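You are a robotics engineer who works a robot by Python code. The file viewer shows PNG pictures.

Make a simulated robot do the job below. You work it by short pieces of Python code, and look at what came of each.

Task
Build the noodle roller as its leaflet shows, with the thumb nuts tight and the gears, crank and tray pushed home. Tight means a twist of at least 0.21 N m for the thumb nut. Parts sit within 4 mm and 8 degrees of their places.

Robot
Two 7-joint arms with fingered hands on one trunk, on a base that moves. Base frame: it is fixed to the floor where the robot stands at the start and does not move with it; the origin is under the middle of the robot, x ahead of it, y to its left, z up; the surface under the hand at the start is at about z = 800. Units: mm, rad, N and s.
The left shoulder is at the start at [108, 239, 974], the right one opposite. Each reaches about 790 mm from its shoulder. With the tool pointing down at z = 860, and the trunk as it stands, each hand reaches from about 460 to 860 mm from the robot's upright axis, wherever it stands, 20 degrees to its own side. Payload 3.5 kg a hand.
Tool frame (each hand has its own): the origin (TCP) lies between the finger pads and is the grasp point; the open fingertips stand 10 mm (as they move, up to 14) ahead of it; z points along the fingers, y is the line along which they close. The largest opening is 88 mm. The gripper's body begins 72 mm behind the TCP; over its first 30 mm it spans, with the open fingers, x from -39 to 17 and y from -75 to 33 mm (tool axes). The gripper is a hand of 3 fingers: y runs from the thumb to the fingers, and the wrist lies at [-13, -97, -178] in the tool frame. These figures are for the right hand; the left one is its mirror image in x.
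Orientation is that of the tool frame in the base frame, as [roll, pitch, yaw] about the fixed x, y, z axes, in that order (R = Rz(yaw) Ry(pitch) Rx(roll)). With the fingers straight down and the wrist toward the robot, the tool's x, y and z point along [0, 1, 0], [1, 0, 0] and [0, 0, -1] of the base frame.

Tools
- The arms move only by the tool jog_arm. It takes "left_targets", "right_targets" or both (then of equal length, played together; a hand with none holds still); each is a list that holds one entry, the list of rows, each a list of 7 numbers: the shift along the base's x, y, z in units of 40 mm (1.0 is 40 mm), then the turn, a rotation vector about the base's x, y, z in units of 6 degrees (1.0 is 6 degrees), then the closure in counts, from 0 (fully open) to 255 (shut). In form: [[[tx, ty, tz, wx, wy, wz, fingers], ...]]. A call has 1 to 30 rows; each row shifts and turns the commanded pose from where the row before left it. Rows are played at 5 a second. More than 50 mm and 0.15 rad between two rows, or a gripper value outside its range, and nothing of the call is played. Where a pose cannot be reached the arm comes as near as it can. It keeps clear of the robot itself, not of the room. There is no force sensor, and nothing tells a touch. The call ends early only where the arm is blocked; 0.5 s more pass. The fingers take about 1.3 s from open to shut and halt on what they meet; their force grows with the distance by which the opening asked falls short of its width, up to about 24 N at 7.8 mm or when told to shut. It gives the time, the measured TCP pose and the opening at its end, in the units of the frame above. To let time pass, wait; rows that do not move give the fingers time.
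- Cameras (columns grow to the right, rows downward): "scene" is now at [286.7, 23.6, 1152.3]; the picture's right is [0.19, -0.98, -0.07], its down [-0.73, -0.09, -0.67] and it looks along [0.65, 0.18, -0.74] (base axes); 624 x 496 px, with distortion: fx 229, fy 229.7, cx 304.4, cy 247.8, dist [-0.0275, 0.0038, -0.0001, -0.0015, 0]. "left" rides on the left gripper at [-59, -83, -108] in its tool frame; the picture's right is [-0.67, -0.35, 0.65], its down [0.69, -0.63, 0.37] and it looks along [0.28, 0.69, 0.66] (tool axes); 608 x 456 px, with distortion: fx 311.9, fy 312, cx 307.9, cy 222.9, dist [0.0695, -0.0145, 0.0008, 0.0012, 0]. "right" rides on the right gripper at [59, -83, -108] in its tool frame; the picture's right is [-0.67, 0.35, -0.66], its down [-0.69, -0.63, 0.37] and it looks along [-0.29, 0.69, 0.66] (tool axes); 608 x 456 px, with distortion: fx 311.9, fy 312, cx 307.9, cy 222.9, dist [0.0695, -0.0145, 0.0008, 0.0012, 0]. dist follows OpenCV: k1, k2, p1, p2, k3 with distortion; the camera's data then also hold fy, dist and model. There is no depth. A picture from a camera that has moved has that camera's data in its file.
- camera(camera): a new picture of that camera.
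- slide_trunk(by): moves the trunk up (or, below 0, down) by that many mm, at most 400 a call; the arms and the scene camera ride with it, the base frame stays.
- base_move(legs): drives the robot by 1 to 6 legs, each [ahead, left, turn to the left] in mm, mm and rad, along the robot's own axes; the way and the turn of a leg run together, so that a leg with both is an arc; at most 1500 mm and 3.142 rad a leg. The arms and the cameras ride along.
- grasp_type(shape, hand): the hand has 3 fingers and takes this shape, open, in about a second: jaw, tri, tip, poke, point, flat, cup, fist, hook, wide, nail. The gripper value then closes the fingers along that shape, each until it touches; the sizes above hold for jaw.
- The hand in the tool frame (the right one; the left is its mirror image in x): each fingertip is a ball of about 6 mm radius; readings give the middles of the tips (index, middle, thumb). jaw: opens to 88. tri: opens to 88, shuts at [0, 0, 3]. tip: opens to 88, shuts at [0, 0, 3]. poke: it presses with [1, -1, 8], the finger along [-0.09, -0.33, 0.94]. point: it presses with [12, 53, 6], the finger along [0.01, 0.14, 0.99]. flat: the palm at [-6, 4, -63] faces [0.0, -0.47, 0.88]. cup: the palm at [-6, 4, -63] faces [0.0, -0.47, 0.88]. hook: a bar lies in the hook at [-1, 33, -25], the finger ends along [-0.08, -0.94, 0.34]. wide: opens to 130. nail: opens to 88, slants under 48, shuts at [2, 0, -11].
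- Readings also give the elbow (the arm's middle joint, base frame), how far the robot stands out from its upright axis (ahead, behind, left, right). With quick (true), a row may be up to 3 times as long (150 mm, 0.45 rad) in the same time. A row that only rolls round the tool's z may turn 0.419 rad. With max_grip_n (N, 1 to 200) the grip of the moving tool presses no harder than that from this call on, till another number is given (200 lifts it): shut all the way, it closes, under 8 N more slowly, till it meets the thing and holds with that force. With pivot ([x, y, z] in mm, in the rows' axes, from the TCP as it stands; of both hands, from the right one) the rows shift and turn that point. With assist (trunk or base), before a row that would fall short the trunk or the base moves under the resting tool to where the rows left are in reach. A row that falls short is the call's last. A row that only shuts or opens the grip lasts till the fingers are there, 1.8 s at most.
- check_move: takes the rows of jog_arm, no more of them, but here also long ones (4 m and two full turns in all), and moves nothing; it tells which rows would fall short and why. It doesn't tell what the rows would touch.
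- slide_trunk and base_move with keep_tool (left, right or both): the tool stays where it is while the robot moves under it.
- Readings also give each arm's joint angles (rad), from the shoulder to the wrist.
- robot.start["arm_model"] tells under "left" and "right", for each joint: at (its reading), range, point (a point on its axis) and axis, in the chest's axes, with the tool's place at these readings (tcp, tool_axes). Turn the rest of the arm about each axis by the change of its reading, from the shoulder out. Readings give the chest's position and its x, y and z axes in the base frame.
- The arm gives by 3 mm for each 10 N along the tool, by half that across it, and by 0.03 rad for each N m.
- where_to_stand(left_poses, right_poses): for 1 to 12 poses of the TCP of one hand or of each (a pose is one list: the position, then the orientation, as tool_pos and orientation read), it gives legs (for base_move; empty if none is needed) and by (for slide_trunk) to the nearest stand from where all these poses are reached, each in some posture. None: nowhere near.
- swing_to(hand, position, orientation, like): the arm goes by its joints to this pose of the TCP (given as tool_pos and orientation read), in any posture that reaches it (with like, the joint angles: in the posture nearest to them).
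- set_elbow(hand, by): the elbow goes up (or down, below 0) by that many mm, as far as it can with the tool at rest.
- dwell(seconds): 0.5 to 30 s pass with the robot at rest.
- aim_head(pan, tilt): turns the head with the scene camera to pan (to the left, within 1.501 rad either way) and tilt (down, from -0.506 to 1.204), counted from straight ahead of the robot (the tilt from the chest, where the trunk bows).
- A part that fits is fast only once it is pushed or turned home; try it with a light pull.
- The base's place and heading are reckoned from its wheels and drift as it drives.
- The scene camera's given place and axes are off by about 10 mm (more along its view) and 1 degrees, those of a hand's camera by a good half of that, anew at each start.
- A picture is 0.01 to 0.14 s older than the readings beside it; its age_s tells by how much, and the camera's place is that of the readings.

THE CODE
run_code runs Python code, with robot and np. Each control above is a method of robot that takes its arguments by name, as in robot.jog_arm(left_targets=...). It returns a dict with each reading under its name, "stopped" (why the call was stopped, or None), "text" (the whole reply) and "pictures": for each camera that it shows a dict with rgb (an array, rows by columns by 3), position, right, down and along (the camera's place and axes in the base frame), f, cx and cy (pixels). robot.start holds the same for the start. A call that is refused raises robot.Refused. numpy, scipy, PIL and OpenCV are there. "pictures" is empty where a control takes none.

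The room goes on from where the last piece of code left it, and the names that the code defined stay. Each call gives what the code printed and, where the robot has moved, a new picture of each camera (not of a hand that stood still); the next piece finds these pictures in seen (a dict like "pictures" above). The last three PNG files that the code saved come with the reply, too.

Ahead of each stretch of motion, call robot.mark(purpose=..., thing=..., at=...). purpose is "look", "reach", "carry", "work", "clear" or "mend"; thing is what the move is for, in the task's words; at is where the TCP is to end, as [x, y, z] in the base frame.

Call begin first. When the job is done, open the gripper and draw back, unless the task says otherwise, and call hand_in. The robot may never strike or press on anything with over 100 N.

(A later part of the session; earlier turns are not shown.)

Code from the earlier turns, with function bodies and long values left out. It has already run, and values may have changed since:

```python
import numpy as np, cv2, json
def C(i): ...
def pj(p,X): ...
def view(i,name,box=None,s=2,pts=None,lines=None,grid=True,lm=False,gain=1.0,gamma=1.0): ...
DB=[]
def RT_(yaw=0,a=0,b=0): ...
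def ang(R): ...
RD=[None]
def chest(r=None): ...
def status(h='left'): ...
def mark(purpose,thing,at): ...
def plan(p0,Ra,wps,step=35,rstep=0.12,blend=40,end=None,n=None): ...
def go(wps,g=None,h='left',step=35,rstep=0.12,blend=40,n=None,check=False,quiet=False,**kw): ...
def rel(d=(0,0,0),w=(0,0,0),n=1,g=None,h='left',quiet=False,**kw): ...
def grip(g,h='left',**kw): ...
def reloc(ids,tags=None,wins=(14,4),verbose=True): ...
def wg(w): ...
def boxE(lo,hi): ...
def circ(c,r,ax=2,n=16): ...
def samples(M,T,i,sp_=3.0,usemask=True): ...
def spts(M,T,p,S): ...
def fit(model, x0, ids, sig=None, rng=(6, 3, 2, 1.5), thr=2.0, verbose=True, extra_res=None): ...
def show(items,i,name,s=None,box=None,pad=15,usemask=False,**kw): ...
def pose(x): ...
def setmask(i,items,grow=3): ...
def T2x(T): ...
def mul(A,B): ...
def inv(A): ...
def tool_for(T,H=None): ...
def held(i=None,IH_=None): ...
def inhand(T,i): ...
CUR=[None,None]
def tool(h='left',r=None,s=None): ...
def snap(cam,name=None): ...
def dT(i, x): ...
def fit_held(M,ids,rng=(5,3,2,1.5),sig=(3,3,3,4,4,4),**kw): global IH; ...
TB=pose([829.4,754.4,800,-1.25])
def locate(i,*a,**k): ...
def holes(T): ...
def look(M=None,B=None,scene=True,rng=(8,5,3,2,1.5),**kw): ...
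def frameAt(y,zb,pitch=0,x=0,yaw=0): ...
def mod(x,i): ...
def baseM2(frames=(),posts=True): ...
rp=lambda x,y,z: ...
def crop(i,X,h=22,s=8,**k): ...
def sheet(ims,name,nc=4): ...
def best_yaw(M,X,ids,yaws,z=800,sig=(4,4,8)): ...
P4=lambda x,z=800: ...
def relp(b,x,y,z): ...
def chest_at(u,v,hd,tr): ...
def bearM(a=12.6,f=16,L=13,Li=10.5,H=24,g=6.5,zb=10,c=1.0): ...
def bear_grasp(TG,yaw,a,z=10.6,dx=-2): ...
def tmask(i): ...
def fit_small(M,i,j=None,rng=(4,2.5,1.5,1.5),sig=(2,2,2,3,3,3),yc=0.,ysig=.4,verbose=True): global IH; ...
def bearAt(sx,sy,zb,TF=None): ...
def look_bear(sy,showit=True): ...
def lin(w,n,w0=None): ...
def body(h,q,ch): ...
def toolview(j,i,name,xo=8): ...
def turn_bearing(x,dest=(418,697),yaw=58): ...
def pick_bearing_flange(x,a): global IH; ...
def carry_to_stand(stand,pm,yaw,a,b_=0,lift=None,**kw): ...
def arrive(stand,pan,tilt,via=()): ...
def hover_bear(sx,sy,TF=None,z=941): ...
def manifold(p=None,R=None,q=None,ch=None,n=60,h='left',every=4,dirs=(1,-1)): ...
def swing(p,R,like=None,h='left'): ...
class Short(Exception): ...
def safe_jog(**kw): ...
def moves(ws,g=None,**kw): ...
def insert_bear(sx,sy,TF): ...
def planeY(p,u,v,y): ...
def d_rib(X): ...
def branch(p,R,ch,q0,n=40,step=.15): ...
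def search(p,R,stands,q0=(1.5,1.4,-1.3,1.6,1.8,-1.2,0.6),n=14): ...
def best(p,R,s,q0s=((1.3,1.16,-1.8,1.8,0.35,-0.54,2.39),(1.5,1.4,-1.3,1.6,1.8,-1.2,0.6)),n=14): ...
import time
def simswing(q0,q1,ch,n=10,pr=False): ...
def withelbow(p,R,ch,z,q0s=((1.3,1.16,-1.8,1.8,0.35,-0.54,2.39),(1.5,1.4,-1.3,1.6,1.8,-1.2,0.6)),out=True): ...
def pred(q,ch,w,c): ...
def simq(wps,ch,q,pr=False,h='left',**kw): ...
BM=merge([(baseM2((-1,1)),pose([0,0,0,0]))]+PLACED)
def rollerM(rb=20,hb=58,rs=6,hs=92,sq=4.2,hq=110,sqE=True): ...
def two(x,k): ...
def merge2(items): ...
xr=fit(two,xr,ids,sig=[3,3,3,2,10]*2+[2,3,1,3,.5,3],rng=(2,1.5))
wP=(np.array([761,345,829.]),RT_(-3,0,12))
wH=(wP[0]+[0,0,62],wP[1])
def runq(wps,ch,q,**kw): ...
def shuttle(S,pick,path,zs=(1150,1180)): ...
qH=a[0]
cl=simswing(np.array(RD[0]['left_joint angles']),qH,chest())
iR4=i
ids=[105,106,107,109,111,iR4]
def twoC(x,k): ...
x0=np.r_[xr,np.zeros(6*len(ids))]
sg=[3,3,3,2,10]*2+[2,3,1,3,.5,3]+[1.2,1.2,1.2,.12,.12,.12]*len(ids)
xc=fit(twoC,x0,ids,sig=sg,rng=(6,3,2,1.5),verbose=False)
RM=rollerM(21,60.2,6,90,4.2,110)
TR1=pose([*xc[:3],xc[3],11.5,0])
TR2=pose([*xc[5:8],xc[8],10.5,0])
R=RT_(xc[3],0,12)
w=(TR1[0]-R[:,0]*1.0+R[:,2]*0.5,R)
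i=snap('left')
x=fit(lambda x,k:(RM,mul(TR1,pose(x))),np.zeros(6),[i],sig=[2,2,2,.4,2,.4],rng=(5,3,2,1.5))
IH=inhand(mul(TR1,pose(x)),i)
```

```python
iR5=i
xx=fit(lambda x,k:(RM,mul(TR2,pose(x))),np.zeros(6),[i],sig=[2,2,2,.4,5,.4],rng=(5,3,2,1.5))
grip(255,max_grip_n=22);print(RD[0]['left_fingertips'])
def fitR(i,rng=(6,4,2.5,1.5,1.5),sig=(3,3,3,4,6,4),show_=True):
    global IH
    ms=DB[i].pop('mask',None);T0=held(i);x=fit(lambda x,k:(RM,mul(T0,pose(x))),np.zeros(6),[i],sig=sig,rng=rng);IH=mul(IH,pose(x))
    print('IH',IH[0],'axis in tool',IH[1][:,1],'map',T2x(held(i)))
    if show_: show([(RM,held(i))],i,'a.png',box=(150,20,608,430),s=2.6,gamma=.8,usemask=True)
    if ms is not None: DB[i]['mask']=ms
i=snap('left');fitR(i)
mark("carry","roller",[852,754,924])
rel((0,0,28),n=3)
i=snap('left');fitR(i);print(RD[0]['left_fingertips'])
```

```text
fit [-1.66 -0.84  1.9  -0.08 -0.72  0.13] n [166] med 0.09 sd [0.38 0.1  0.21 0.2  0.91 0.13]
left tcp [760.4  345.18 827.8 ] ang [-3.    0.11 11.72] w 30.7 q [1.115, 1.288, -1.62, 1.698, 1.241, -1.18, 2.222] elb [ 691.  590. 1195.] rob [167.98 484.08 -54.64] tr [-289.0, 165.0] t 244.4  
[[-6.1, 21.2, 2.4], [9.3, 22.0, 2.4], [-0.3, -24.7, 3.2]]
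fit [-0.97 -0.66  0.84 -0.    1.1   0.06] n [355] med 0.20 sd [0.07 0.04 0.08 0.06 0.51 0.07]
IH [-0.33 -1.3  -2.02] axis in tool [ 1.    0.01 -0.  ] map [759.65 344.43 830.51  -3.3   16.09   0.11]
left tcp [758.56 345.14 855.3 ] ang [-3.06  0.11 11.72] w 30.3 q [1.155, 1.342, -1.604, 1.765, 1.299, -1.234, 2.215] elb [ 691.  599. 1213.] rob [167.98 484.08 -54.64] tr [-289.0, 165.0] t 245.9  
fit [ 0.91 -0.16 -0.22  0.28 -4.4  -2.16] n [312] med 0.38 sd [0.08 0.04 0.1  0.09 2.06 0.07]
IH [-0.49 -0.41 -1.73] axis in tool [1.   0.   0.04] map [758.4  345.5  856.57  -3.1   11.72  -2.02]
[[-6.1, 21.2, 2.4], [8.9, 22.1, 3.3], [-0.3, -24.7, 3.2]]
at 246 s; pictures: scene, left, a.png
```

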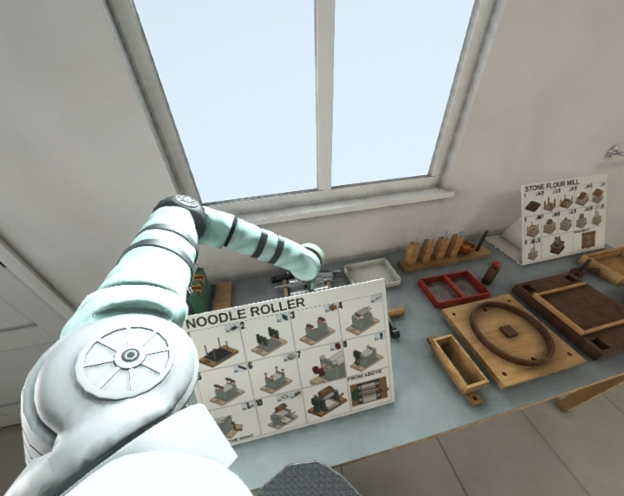

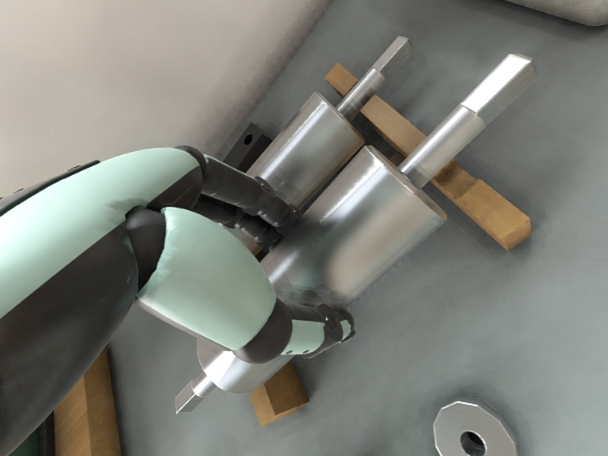

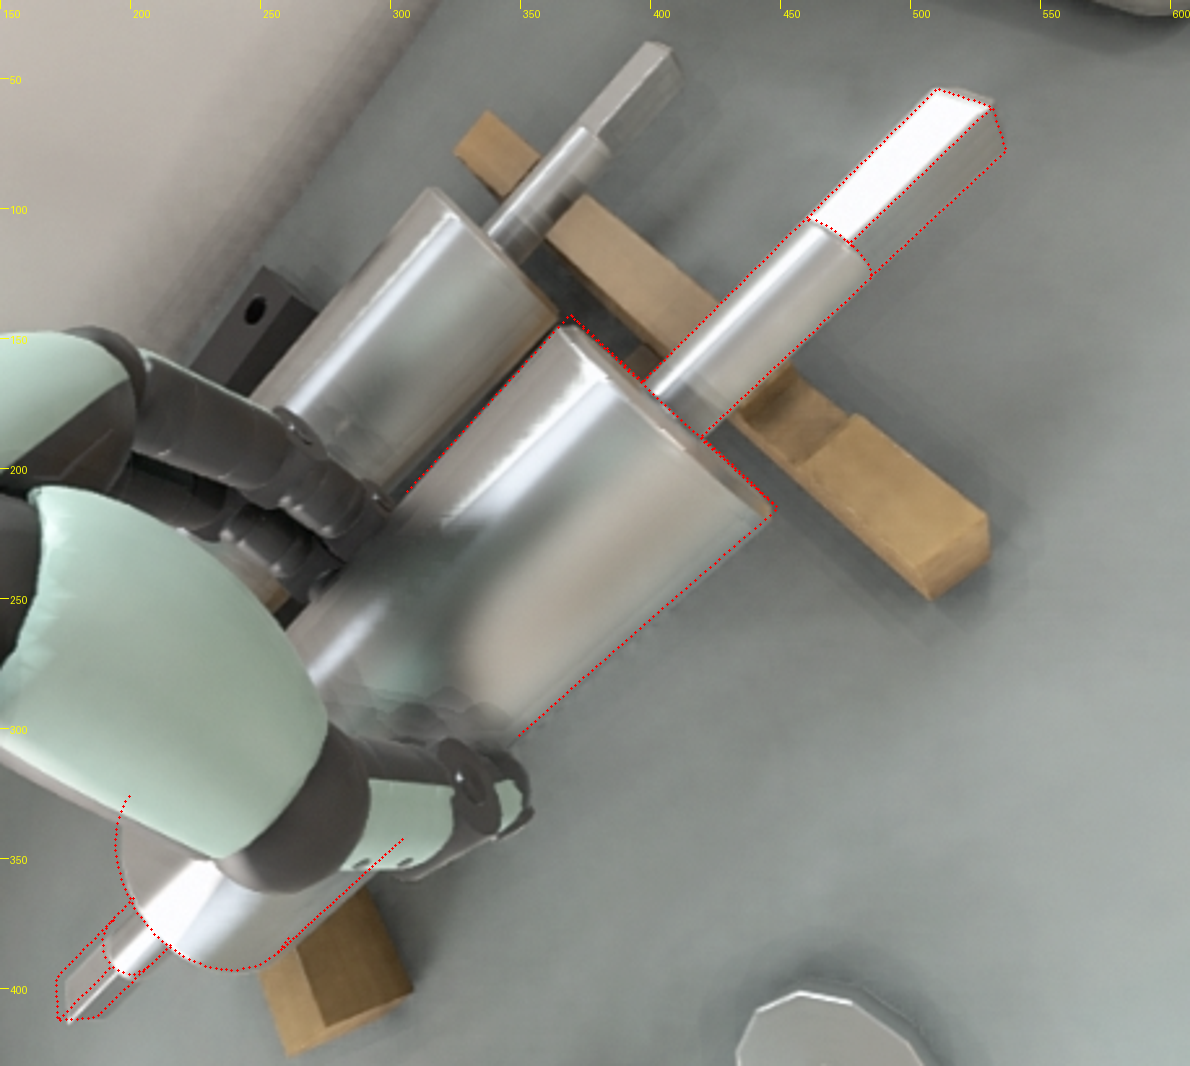

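```python
go([(np.array([790,365,1018.]),RT_(-8,0,8))],step=30)
j=arrive((170,530,-32),0.55,0.62);status()
i=snap('left');fitR(i)
```

```text
left tcp [ 791.31  363.82 1019.  ] ang [-8.39 -0.06  8.06] w 30.0 q [1.374, 1.644, -1.468, 1.92, 1.597, -1.435, 1.943] elb [ 670.  660. 1288.] rob [167.98 484.08 -54.64] tr [-289.0, 165.0] t 247.8  
robot [168.2  529.03 -31.66] None
head [0.552, 0.62] None
at [168.32 529.8  -31.74] n 392
left tcp [ 793.57  663.35 1019.8 ] ang [14.56 -0.17  8.06] w 28.9 q [1.374, 1.644, -1.468, 1.918, 1.597, -1.436, 1.943] elb [ 568.  890. 1289.] rob [168.32 529.8  -31.74] tr [-290.0, 165.0] t 250.7  
fit [-0.77  1.03 -0.44  0.57  4.6  -0.65] n [344] med 0.20 sd [0.05 0.05 0.07 0.06 0.54 0.07]
IH [ 0.52 -1.17 -1.25] axis in tool [ 1.   -0.01  0.05] map [ 790.46  663.85 1021.07   14.98   12.49   -2.79]
at 251 s; pictures: scene, right, left, a.png
```

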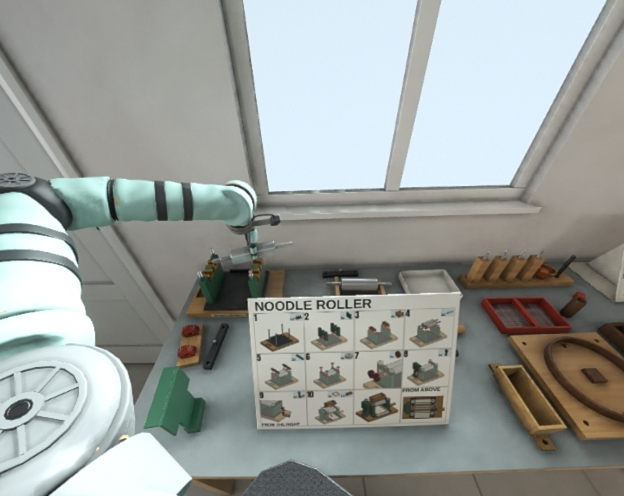

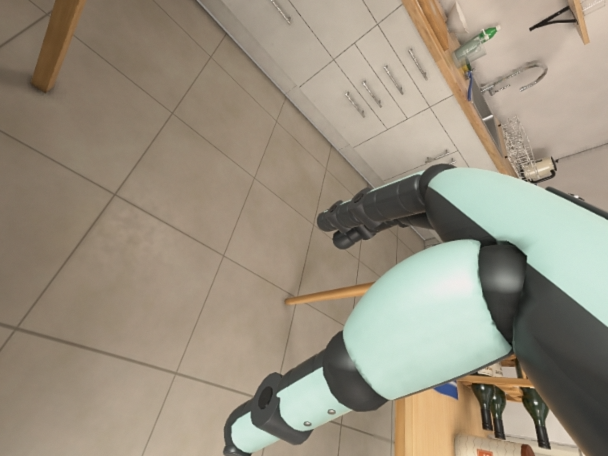

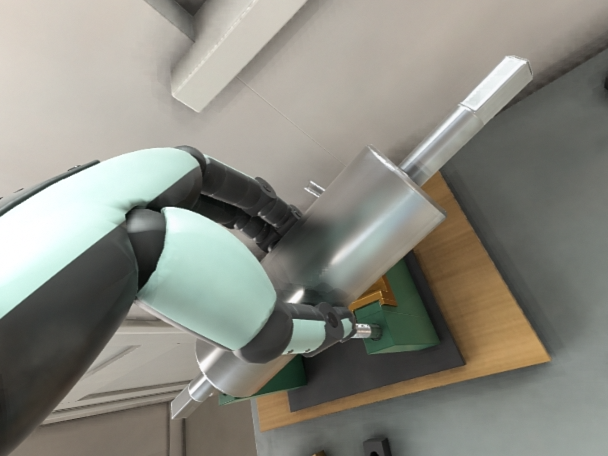

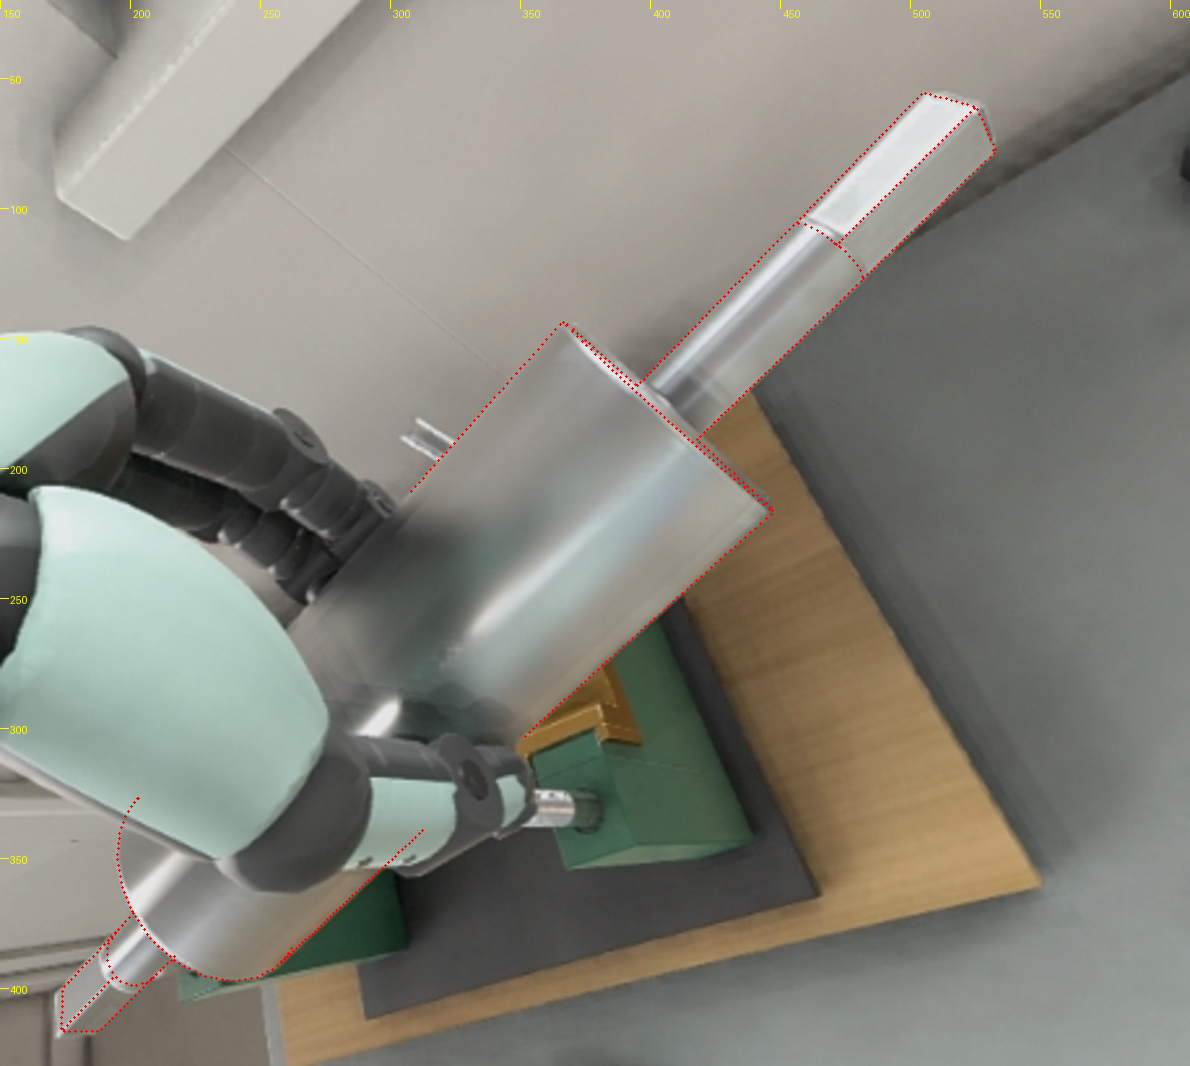

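```python
RMASK=dict(box=[([-20,-60,-20],[20,60,20]),([-6,-110,-6],[6,110,6])])
def rollAt(sx,z,phi=0,dy=0): return mul(TB,pose([22.4*sx,dy,z-800,0,phi,0]))
def look_roll(show_=True,box=(150,20,608,456)):
    i=snap('left');fitR(i,show_=False);DB[i].pop('mask',None);setmask(i,[(RMASK,held(i))],2);locate(i,BM,rng=(6,4,2.5,1.5,1.5),verbose=True)
    T=mul(inv(TB),held(i));a=T[1][:,1]
    print('centre',T[0]+[0,0,800],'right end',T[0]-75*a+[0,0,800],'left end',T[0]+75*a+[0,0,800],'phi %.1f'%T2x(T)[4],'d',DB[i]['d'][:3])
    if show_: show([(RM,held(i)),(BM,TB)],i,'a.png',box=box,s=2.6,gamma=.8,usemask=False)
    return i
w=tool_for(rollAt(1,965));print(w[0],ang(w[1]))
simq([(w[0]+[-3,0,52],w[1]),w],chest(),np.array(RD[0]['left_joint angles']))
p0,R0_=tool();moves(plan(p0,R0_,[(w[0]+[-3,0,52],w[1]),(w[0]+[0,0,5],w[1])],step=24,blend=25)+[w]);status()
i=look_roll()
```

```text
[853.05 753.41 963.82] [-1.63  2.79 -4.42]
  err 0.0 margin 0.60 j4 {'sill': 66, 'asm': 29} end [ 1.14  1.72 -1.53  1.75  1.08 -0.8   1.53] elb [ 546.  917. 1274.]
left tcp [854.22 752.64 962.5 ] ang [-1.65  2.75 -4.5 ] w 28.6 q [1.103, 1.73, -1.492, 1.763, 1.073, -0.81, 1.541] elb [ 545.  918. 1275.] rob [168.32 529.8  -31.74] tr [-290.0, 165.0] t 253.3  
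fit [-0.17  0.08 -0.22  0.17  0.96  0.76] n [359] med 0.28 sd [0.07 0.05 0.08 0.07 0.64 0.07]
IH [ 0.59 -1.36 -1.04] axis in tool [ 1.   -0.01  0.03] map [853.4  752.76 963.6   -1.11   0.79   0.62]
fit [ 0.03 -0.08  0.12 -0.1  -0.11 -0.06] n [717] med 0.39 sd [0.14 0.11 0.08 0.04 0.04 0.03]
centre [ 24.06  -0.84 963.65] right end [ 24.43 -75.83 962.77] left end [ 23.69  74.16 964.54] phi 0.8 d [ 0.03 -0.08  0.12]
at 253 s; pictures: scene, left, a.png
```

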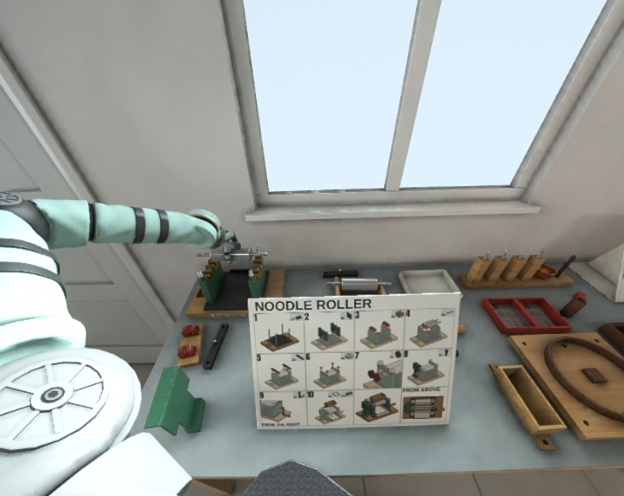

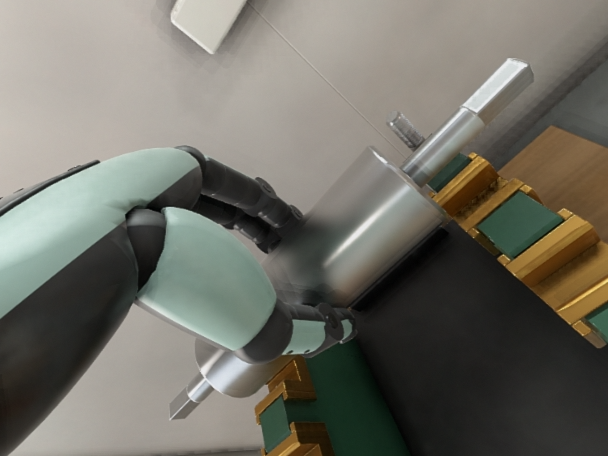

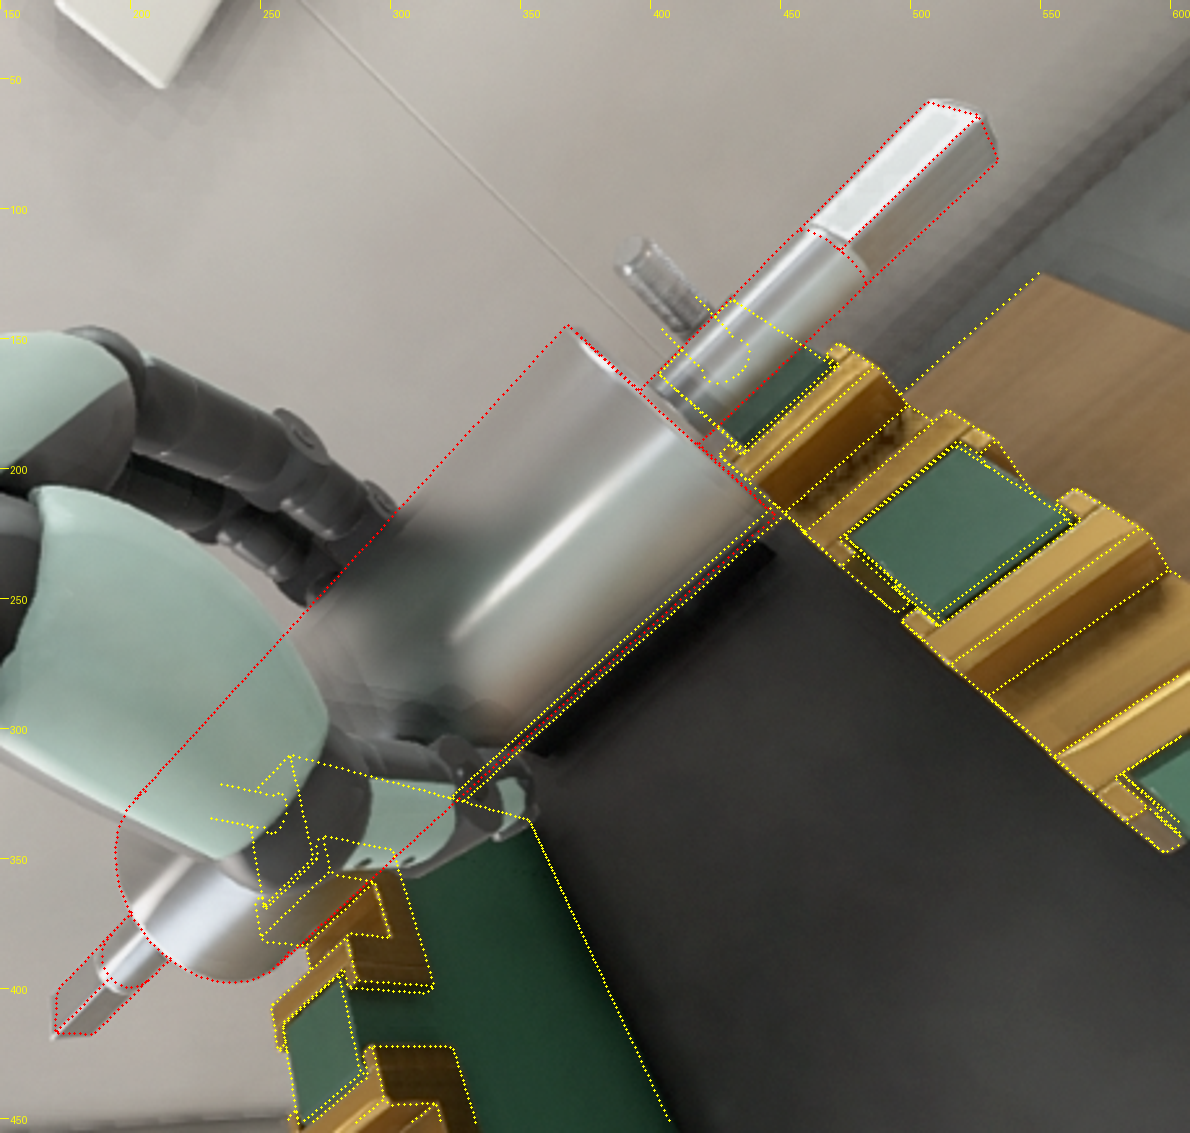

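```python
def fitR(i,rng=(5,3,2,1.5,1.5),sig=(3,3,3,4,4,4),show_=True,thr=4.5):
    global IH
    ms=DB[i].pop('mask',None);T0=held(i);x=fit(lambda x,k:(RM,mul(T0,pose(x))),np.zeros(6),[i],sig=sig,rng=rng,thr=thr);IH=mul(IH,pose(x))
    print('IH',IH[0],'axis in tool',IH[1][:,1].round(3).tolist())
    if show_: show([(RM,held(i))],i,'a.png',box=(150,20,608,430),s=2.6,gamma=.8,usemask=True)
    if ms is not None: DB[i]['mask']=ms
def rep(i):
    T=mul(inv(TB),held(i));a=T[1][:,1]
    print('centre',T[0]+[0,0,800],'right end',T[0]-75*a+[0,0,800],'left end',T[0]+75*a+[0,0,800],'phi %.1f'%T2x(T)[4],'d',DB[i]['d'][:3])
IH=mul(IH,pose([0,0,0,0,0,-.7]));fitR(i,show_=False);rep(i)
sheet([show([(RM,held(i))],i,None,box=(160,330,280,430),s=6,gamma=.8,usemask=True),show([(RM,held(i))],i,None,box=(430,45,550,145),s=6,gamma=.8,usemask=True),show([(RM,held(i)),(BM,TB)],i,None,box=(355,135,475,235),s=6,gamma=.8),show([(BM,TB)],i,None,box=(240,350,360,450),s=6,gamma=.8)],'a.png',2)
```

```text
fit [ 0.11  0.08 -0.12  0.09  1.1   0.85] n [322] med 0.30 sd [0.09 0.06 0.1  0.09 0.61 0.09]
IH [ 0.66 -1.27 -0.91] axis in tool [0.999, -0.013, 0.032]
centre [ 24.16  -0.76 963.53] right end [ 24.63 -75.75 962.44] left end [ 23.7   74.23 964.62] phi 1.9 d [ 0.03 -0.08  0.12]
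Traceback (most recent call last):
  File "code144", line 11, in <module>
    sheet([show([(RM,held(i))],i,None,box=(160,330,280,430),s=6,gamma=.8,usemask=True),show([(RM,held(i))],i,None,box=(430,45,550,145),s=6,gamma=.8,usemask=True),show([(RM,held(i)),(BM,TB)],i,None,box=(355,135,475,235),s=6,gamma=.8),show([(BM,TB)],i,None,box=(240,350,360,450),s=6,gamma=.8)],'a.png',2)
           ~~~~^^^^^^^^^^^^^^^^^^^^^^^^^^^^^^^^^^^^^^^^^^^^^^^^^^^^^^^^^^^^^^^^^^^^^^^
ValueError: need at least one array to concatenate
at 253 s; pictures: none, as the robot has not moved
```

```python
sheet([show([(RM,held(i))],i,None,box=(160,330,280,430),s=6,gamma=.8),show([(RM,held(i))],i,None,box=(430,45,550,145),s=6,gamma=.8),show([(RM,held(i)),(BM,TB)],i,None,box=(355,135,475,235),s=6,gamma=.8),show([(BM,TB)],i,None,box=(240,350,360,450),s=6,gamma=.8)],'a.png',2)
```

```text
at 253 s; pictures: a.png
```

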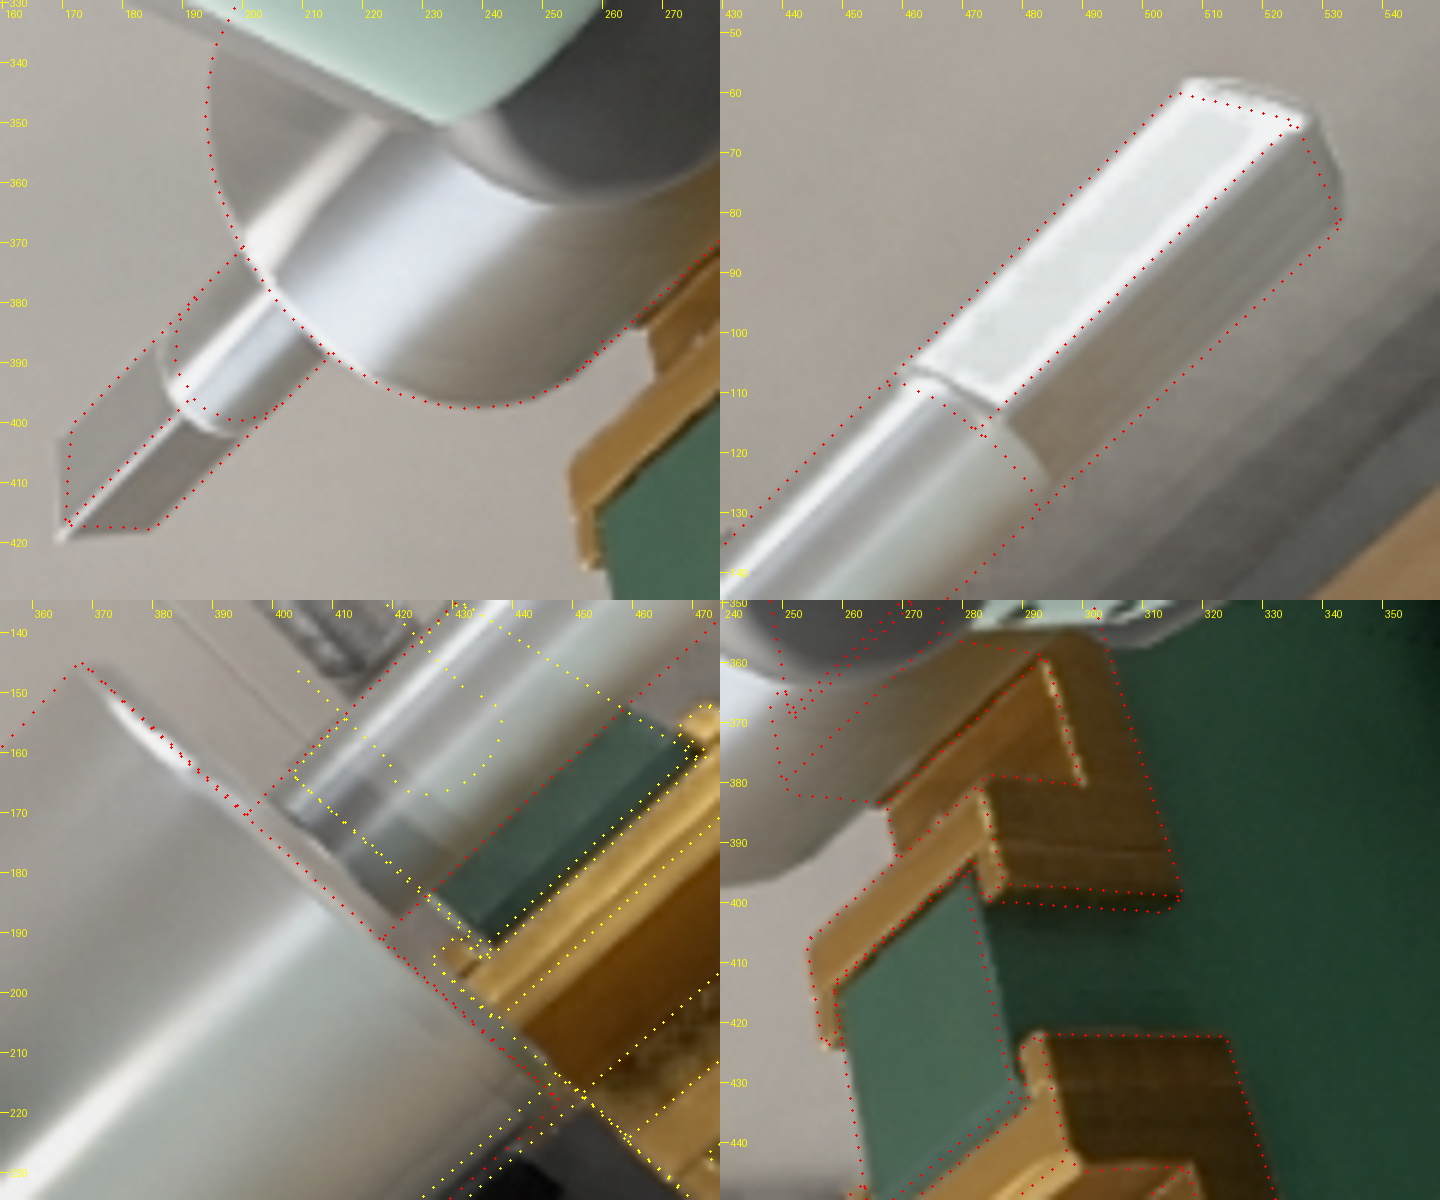

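```python
def rollerM(rb=21,hb=61,rs=6,hs=91,sq=4.2,hq=111,c=1.2):
    E=[]
    for s in(1,-1):
        E+=circ([0,s*(hb-c),0],rb,1,28)+circ([0,s*hb,0],rb-c,1,28)+circ([0,s*(hb+.05),0],rs,1,12)+circ([0,s*hs,0],rs,1,12)
    E+=boxE([-sq,hs,-sq],[sq,hq,sq])+boxE([-sq,-hq,-sq],[sq,-hs,sq])
    return dict(E=E,cyl=[([0,-hb+c,0],[0,hb-c,0],rb),([0,hb,0],[0,hs,0],rs),([0,-hs,0],[0,-hb,0],rs)],occ=[([0,-hb,0],[0,hb,0],rb-c)],box=[([-sq,-hq,-sq],[sq,hq,sq])])
iH=i;print(iH,iR5)
ids=list(range(iR5,iH+1));ids=[k for k in ids if DB[k]['cam']=='left'];print(ids)
MS={k:DB[k].pop('mask',None) for k in ids}
T0={}
for k in ids:
    T=held(k);x=fit(lambda x,k:(RM,mul(T,pose(x))),np.zeros(6),[k],sig=(3,3,3,4,4,4),rng=(7,4,3,2),verbose=False);T0[k]=mul(T,pose(x))
def mod(x,k):
    n=ids.index(k);return rollerM(21,*x[:6]),mul(T0[k],pose(x[6+6*n:12+6*n]))
x=fit(mod,np.r_[61,6,91,4.2,111,1.2,np.zeros(6*len(ids))],ids,sig=[2,.5,2,.5,2,.5]+[3,3,3,3,3,3]*len(ids),rng=(3,2,1.5,1.2),verbose=False);print(x[:6]);xd=x
for k in ids: print(k,inhand(mod(x,k)[1],k)[0],inhand(mod(x,k)[1],k)[1][:,1].round(3).tolist())
sheet([show([mod(x,k)],k,None,box=b,s=6,gamma=.8) for k in (ids[1],iH) for b in ((160,330,280,430),(430,45,550,145),(355,135,475,235))],'a.png',3)
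```

```text
122 117
[117, 118, 119, 121, 122]
[ 60.64   6.04  90.22   4.12 109.64   1.36]
117 [-0.42 -0.92 -1.84] [1.0, -0.001, -0.009]
118 [ 0.03 -1.56 -2.34] [1.0, 0.006, -0.0]
119 [-0.5  -1.87 -2.39] [0.998, 0.005, 0.055]
121 [-0.14 -1.6  -2.08] [0.999, -0.018, 0.035]
122 [-0.01 -1.74 -1.7 ] [1.0, -0.02, 0.022]
at 253 s; pictures: none, as the robot has not moved
```

```python
RM=rollerM(21,*xd[:6]);IH=inhand(mod(xd,iH)[1],iH)
for k in MS:
    if MS[k] is not None: DB[k]['mask']=MS[k]
rep(iH)
sheet([show([(RM,held(iH))],iH,None,box=b,s=5,gamma=.8) for b in ((160,330,280,430),(430,45,550,145),(355,135,475,235),(290,200,410,300))],'b.png',2)
```

```text
centre [ 23.63  -1.47 964.25] right end [ 24.67 -76.44 962.47] left end [ 22.59  73.51 966.03] phi 1.4 d [ 0.03 -0.08  0.12]
at 253 s; pictures: b.png
```

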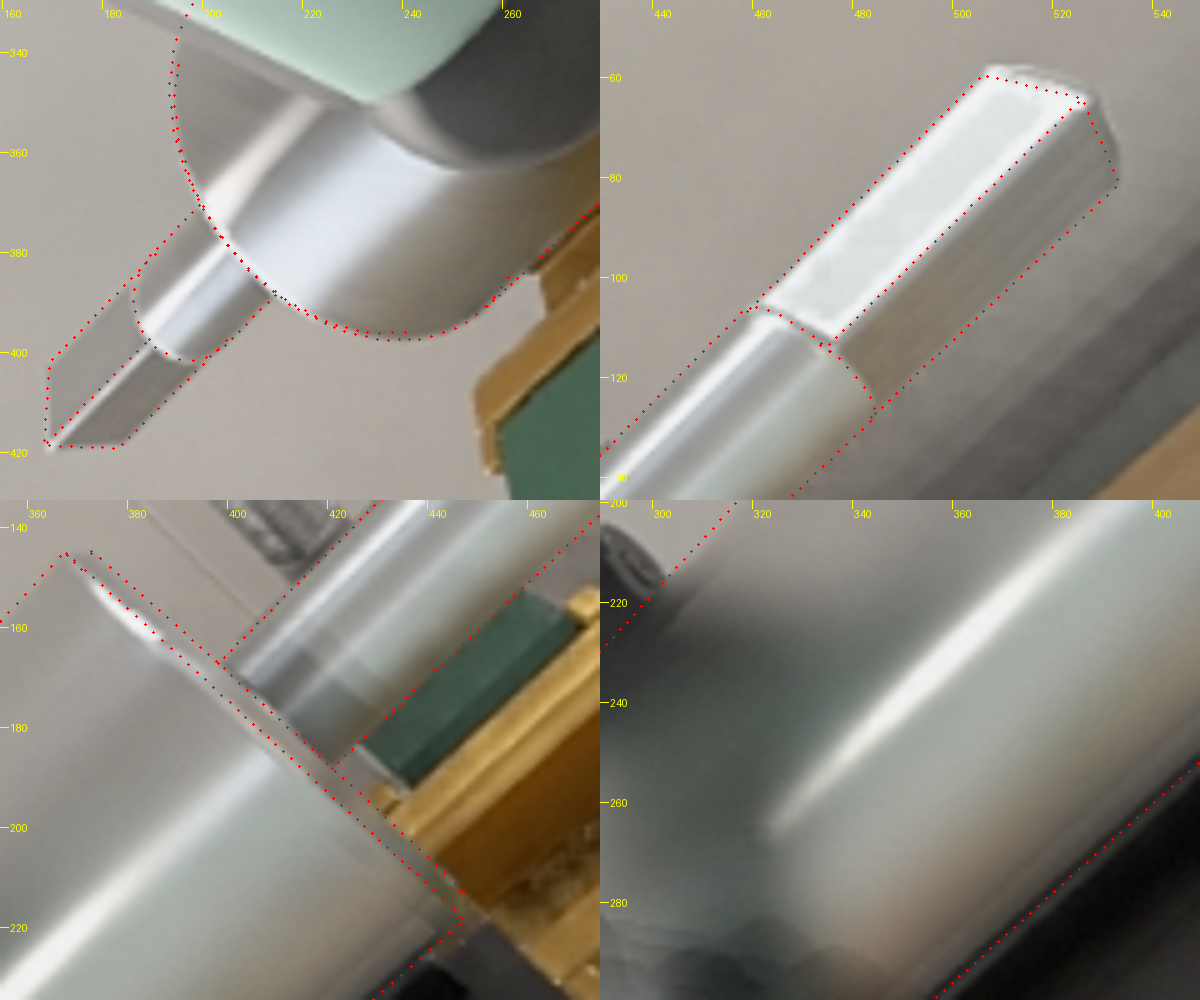

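```python
def look_roll(show_=True,box=(150,20,608,456)):
    i=snap('left');fitR(i,show_=False,thr=2.5,rng=(5,3,2,1.5,1.2));DB[i].pop('mask',None);setmask(i,[(RMASK,held(i))],2);locate(i,BM,rng=(5,3,2,1.5,1.5),verbose=True);rep(i)
    if show_: sheet([show([(RM,held(i)),(BM,TB)],i,None,box=b,s=4,gamma=.8) for b in ((160,300,320,440),(400,45,560,185),(355,130,515,270),(220,316,380,456))],'a.png',2)
    return i
w=tool_for(rollAt(1,955));moves(lin(w,4));i=look_roll()
```

```text
fit [-0.22  0.36  0.84 -0.98  9.35 -0.62] n [238] med 0.30 sd [0.08 0.04 0.1  0.09 0.89 0.09]
IH [ 0.37 -1.88 -2.55] axis in tool [0.999, -0.006, 0.034]
fit [ 1.   -0.13  0.61 -0.05 -0.06 -0.15] n [716] med 0.42 sd [0.14 0.1  0.08 0.04 0.05 0.03]
centre [ 21.28   0.73 956.04] right end [ 20.11 -74.25 956.87] left end [ 22.46  75.72 955.21] phi 9.3 d [ 1.   -0.13  0.61]
at 255 s; pictures: scene, left, a.png
```

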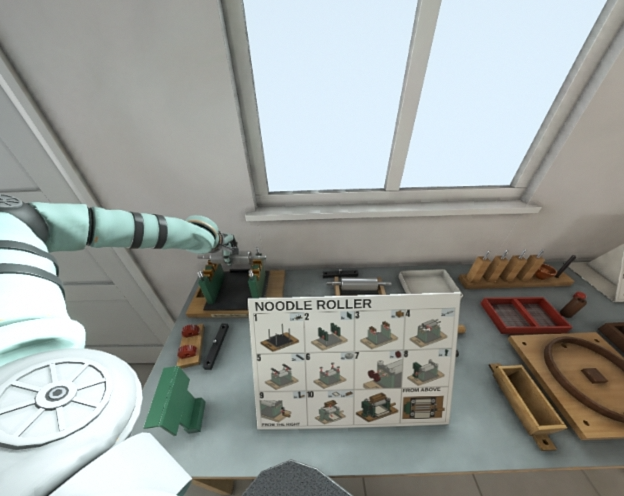

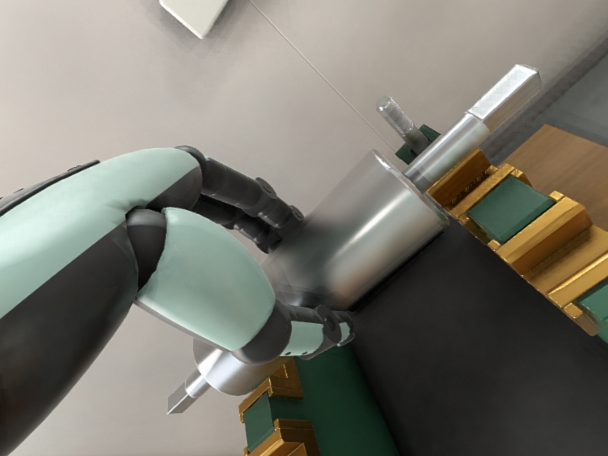

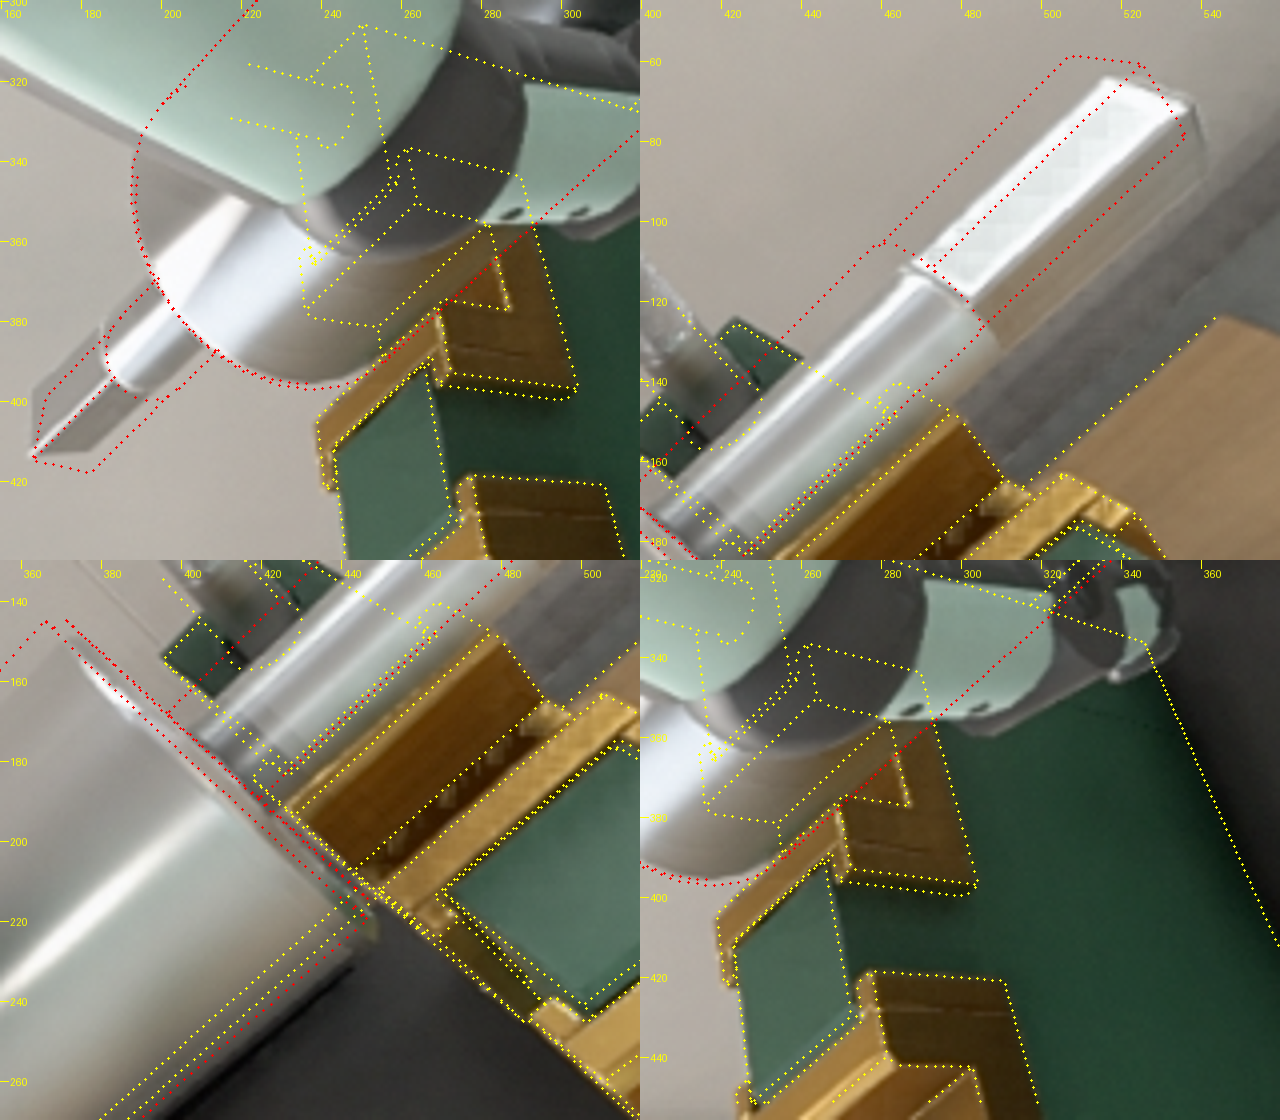

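```python
def fitR(i,show_=False,thr=2.5,wide=True,**kw):
    global IH
    ms=DB[i].pop('mask',None);T0=held(i);res=[]
    for d in ([(0,0),(1.5,-1.2),(-1.5,1.2)] if wide else [(0,0)]):
        x=fit(lambda x,k:(RM,mul(T0,pose(x))),[0,0,0,d[0],0,-d[1]],[i],sig=(2,2,2,4,2,4),rng=(7,4,2.5,1.5,1.2),thr=thr,verbose=False)
        res.append((score(RM,mul(T0,pose(x)),i),x))
    s,x=max(res,key=lambda a:a[0]);IH=mul(IH,pose(x))
    print('score',[round(a[0],2) for a in res],'IH',IH[0],'axis',IH[1][:,1].round(3).tolist())
    if ms is not None: DB[i]['mask']=ms
def score(M,T,i):
    S=samples(M,T,i,2.0);p=C(i);X,D=spts(M,T,p,S);U=pj(p,X);t=pj(p,X+D*.1)-U;t/=np.linalg.norm(t,axis=1)[:,None]+1e-9;n=np.c_[-t[:,1],t[:,0]]
    im=DB[i]['sm'];f=lambda Q:cv2.remap(im,Q[:,None,0].astype(np.float32),Q[:,None,1].astype(np.float32),cv2.INTER_LINEAR)[:,0]
    return float(np.sqrt(np.linalg.norm(f(U+.7*n)-f(U-.7*n),axis=1)).mean())
IH=inhand(mod(xd,iH)[1],iH)
fitR(i);rep(i);print(RD[0]['left_fingertips'],RD[0]['left_width'])
for k in range(3):
    time.sleep(.4);i=snap('left');fitR(i,wide=False)
i=look_roll()
```

```text
score [4.03, 3.12, 5.62] IH [ 0.48 -2.18 -1.82] axis [1.0, 0.013, 0.016]
centre [ 21.06   0.87 955.29] right end [ 18.62 -74.09 954.59] left end [ 23.51  75.83 955.99] phi 0.7 d [ 1.   -0.13  0.61]
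[[-6.3, 21.7, 3.8], [9.1, 21.0, 3.1], [-0.1, -25.5, 2.5]] 28.7
score [5.43] IH [ 0.47 -2.21 -1.86] axis [1.0, 0.013, 0.016]
score [5.48] IH [ 0.49 -2.2  -1.83] axis [1.0, 0.013, 0.016]
score [5.54] IH [ 0.5  -2.2  -1.83] axis [1.0, 0.013, 0.016]
score [5.62, 5.61, 5.61] IH [ 0.49 -2.18 -1.81] axis [1.0, 0.013, 0.016]
fit [ 1.   -0.13  0.6  -0.05 -0.06 -0.16] n [727] med 0.41 sd [0.14 0.1  0.08 0.04 0.05 0.03]
centre [ 21.05   0.88 955.29] right end [ 18.62 -74.08 954.59] left end [ 23.48  75.83 956.  ] phi 0.9 d [ 1.   -0.13  0.6 ]
at 255 s; pictures: a.png
```

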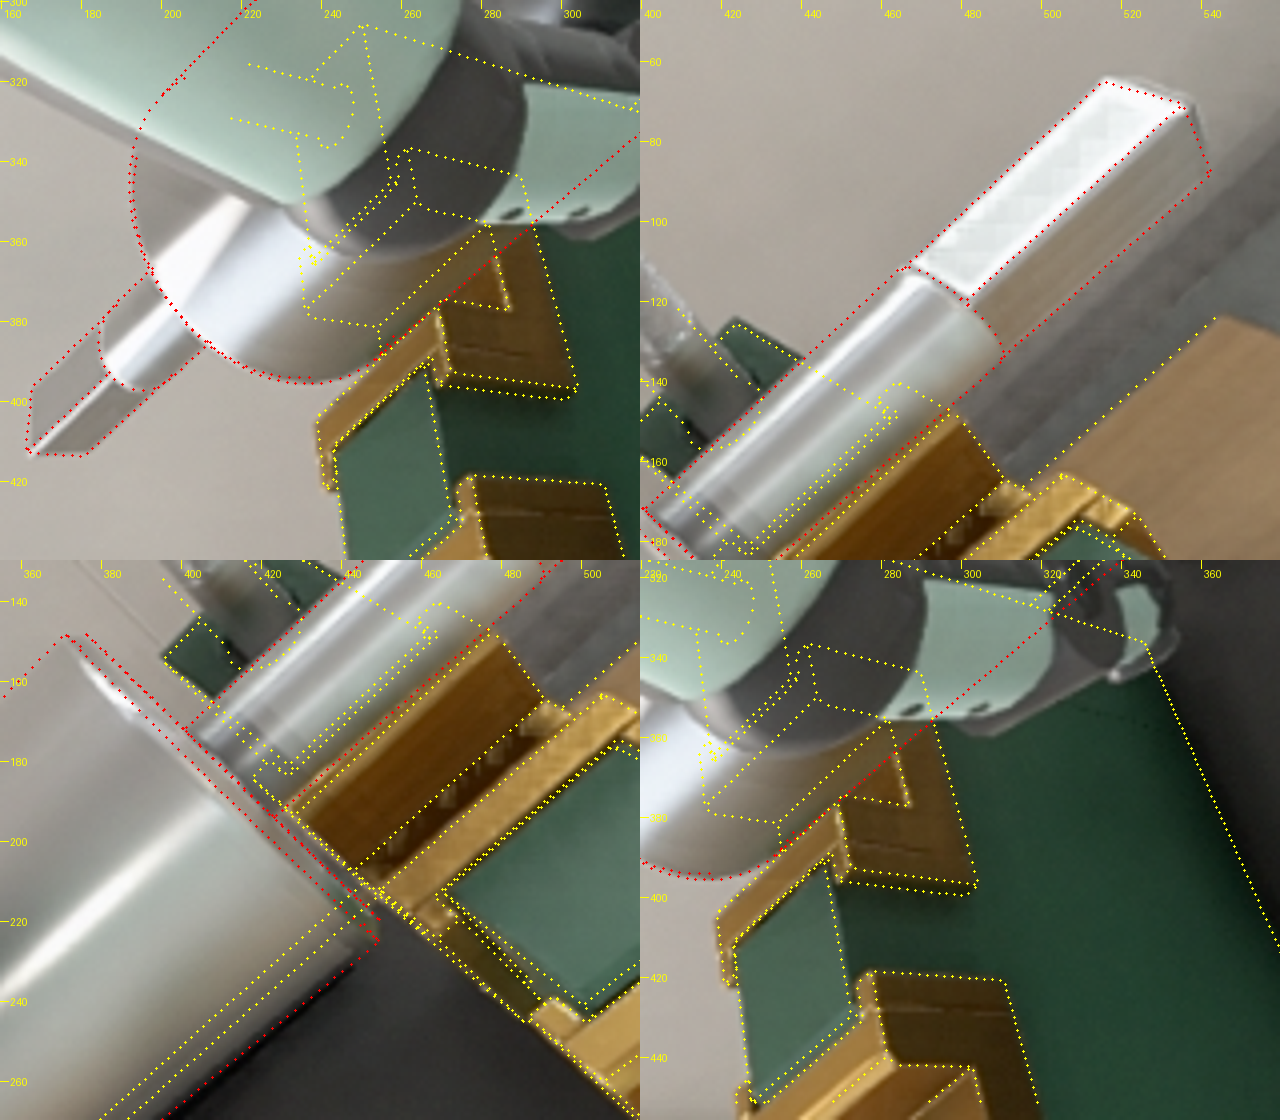

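```python
w=tool_for(rollAt(1,953.5));moves(lin(w,3));i=look_roll(False)
T=mul(inv(TB),held(i))
if abs(T[0][1])<.5:
    w=tool_for(rollAt(1,946));moves(lin(w,3));i=look_roll()
```

```text
score [5.56, 5.56, 5.57] IH [ 0.25 -2.2  -1.83] axis [1.0, -0.005, 0.02]
fit [ 0.26 -0.13 -0.59 -0.09 -0.11 -0.11] n [761] med 0.39 sd [0.14 0.1  0.08 0.04 0.05 0.03]
centre [ 21.51   0.03 954.2 ] right end [ 22.91 -74.95 954.62] left end [ 20.12  75.02 953.78] phi -1.0 d [ 0.26 -0.13 -0.59]
score [5.51, 5.51, 5.5] IH [ 0.19 -2.29 -1.85] axis [1.0, -0.004, 0.017]
fit [ 1.03 -0.35  0.97 -0.14 -0.06 -0.07] n [739] med 0.47 sd [0.13 0.1  0.08 0.04 0.05 0.03]
centre [ 22.88  -0.33 945.58] right end [ 23.05 -75.33 944.99] left end [ 22.72  74.66 946.18] phi 0.8 d [ 1.03 -0.35  0.97]
at 257 s; pictures: scene, left, a.png
```

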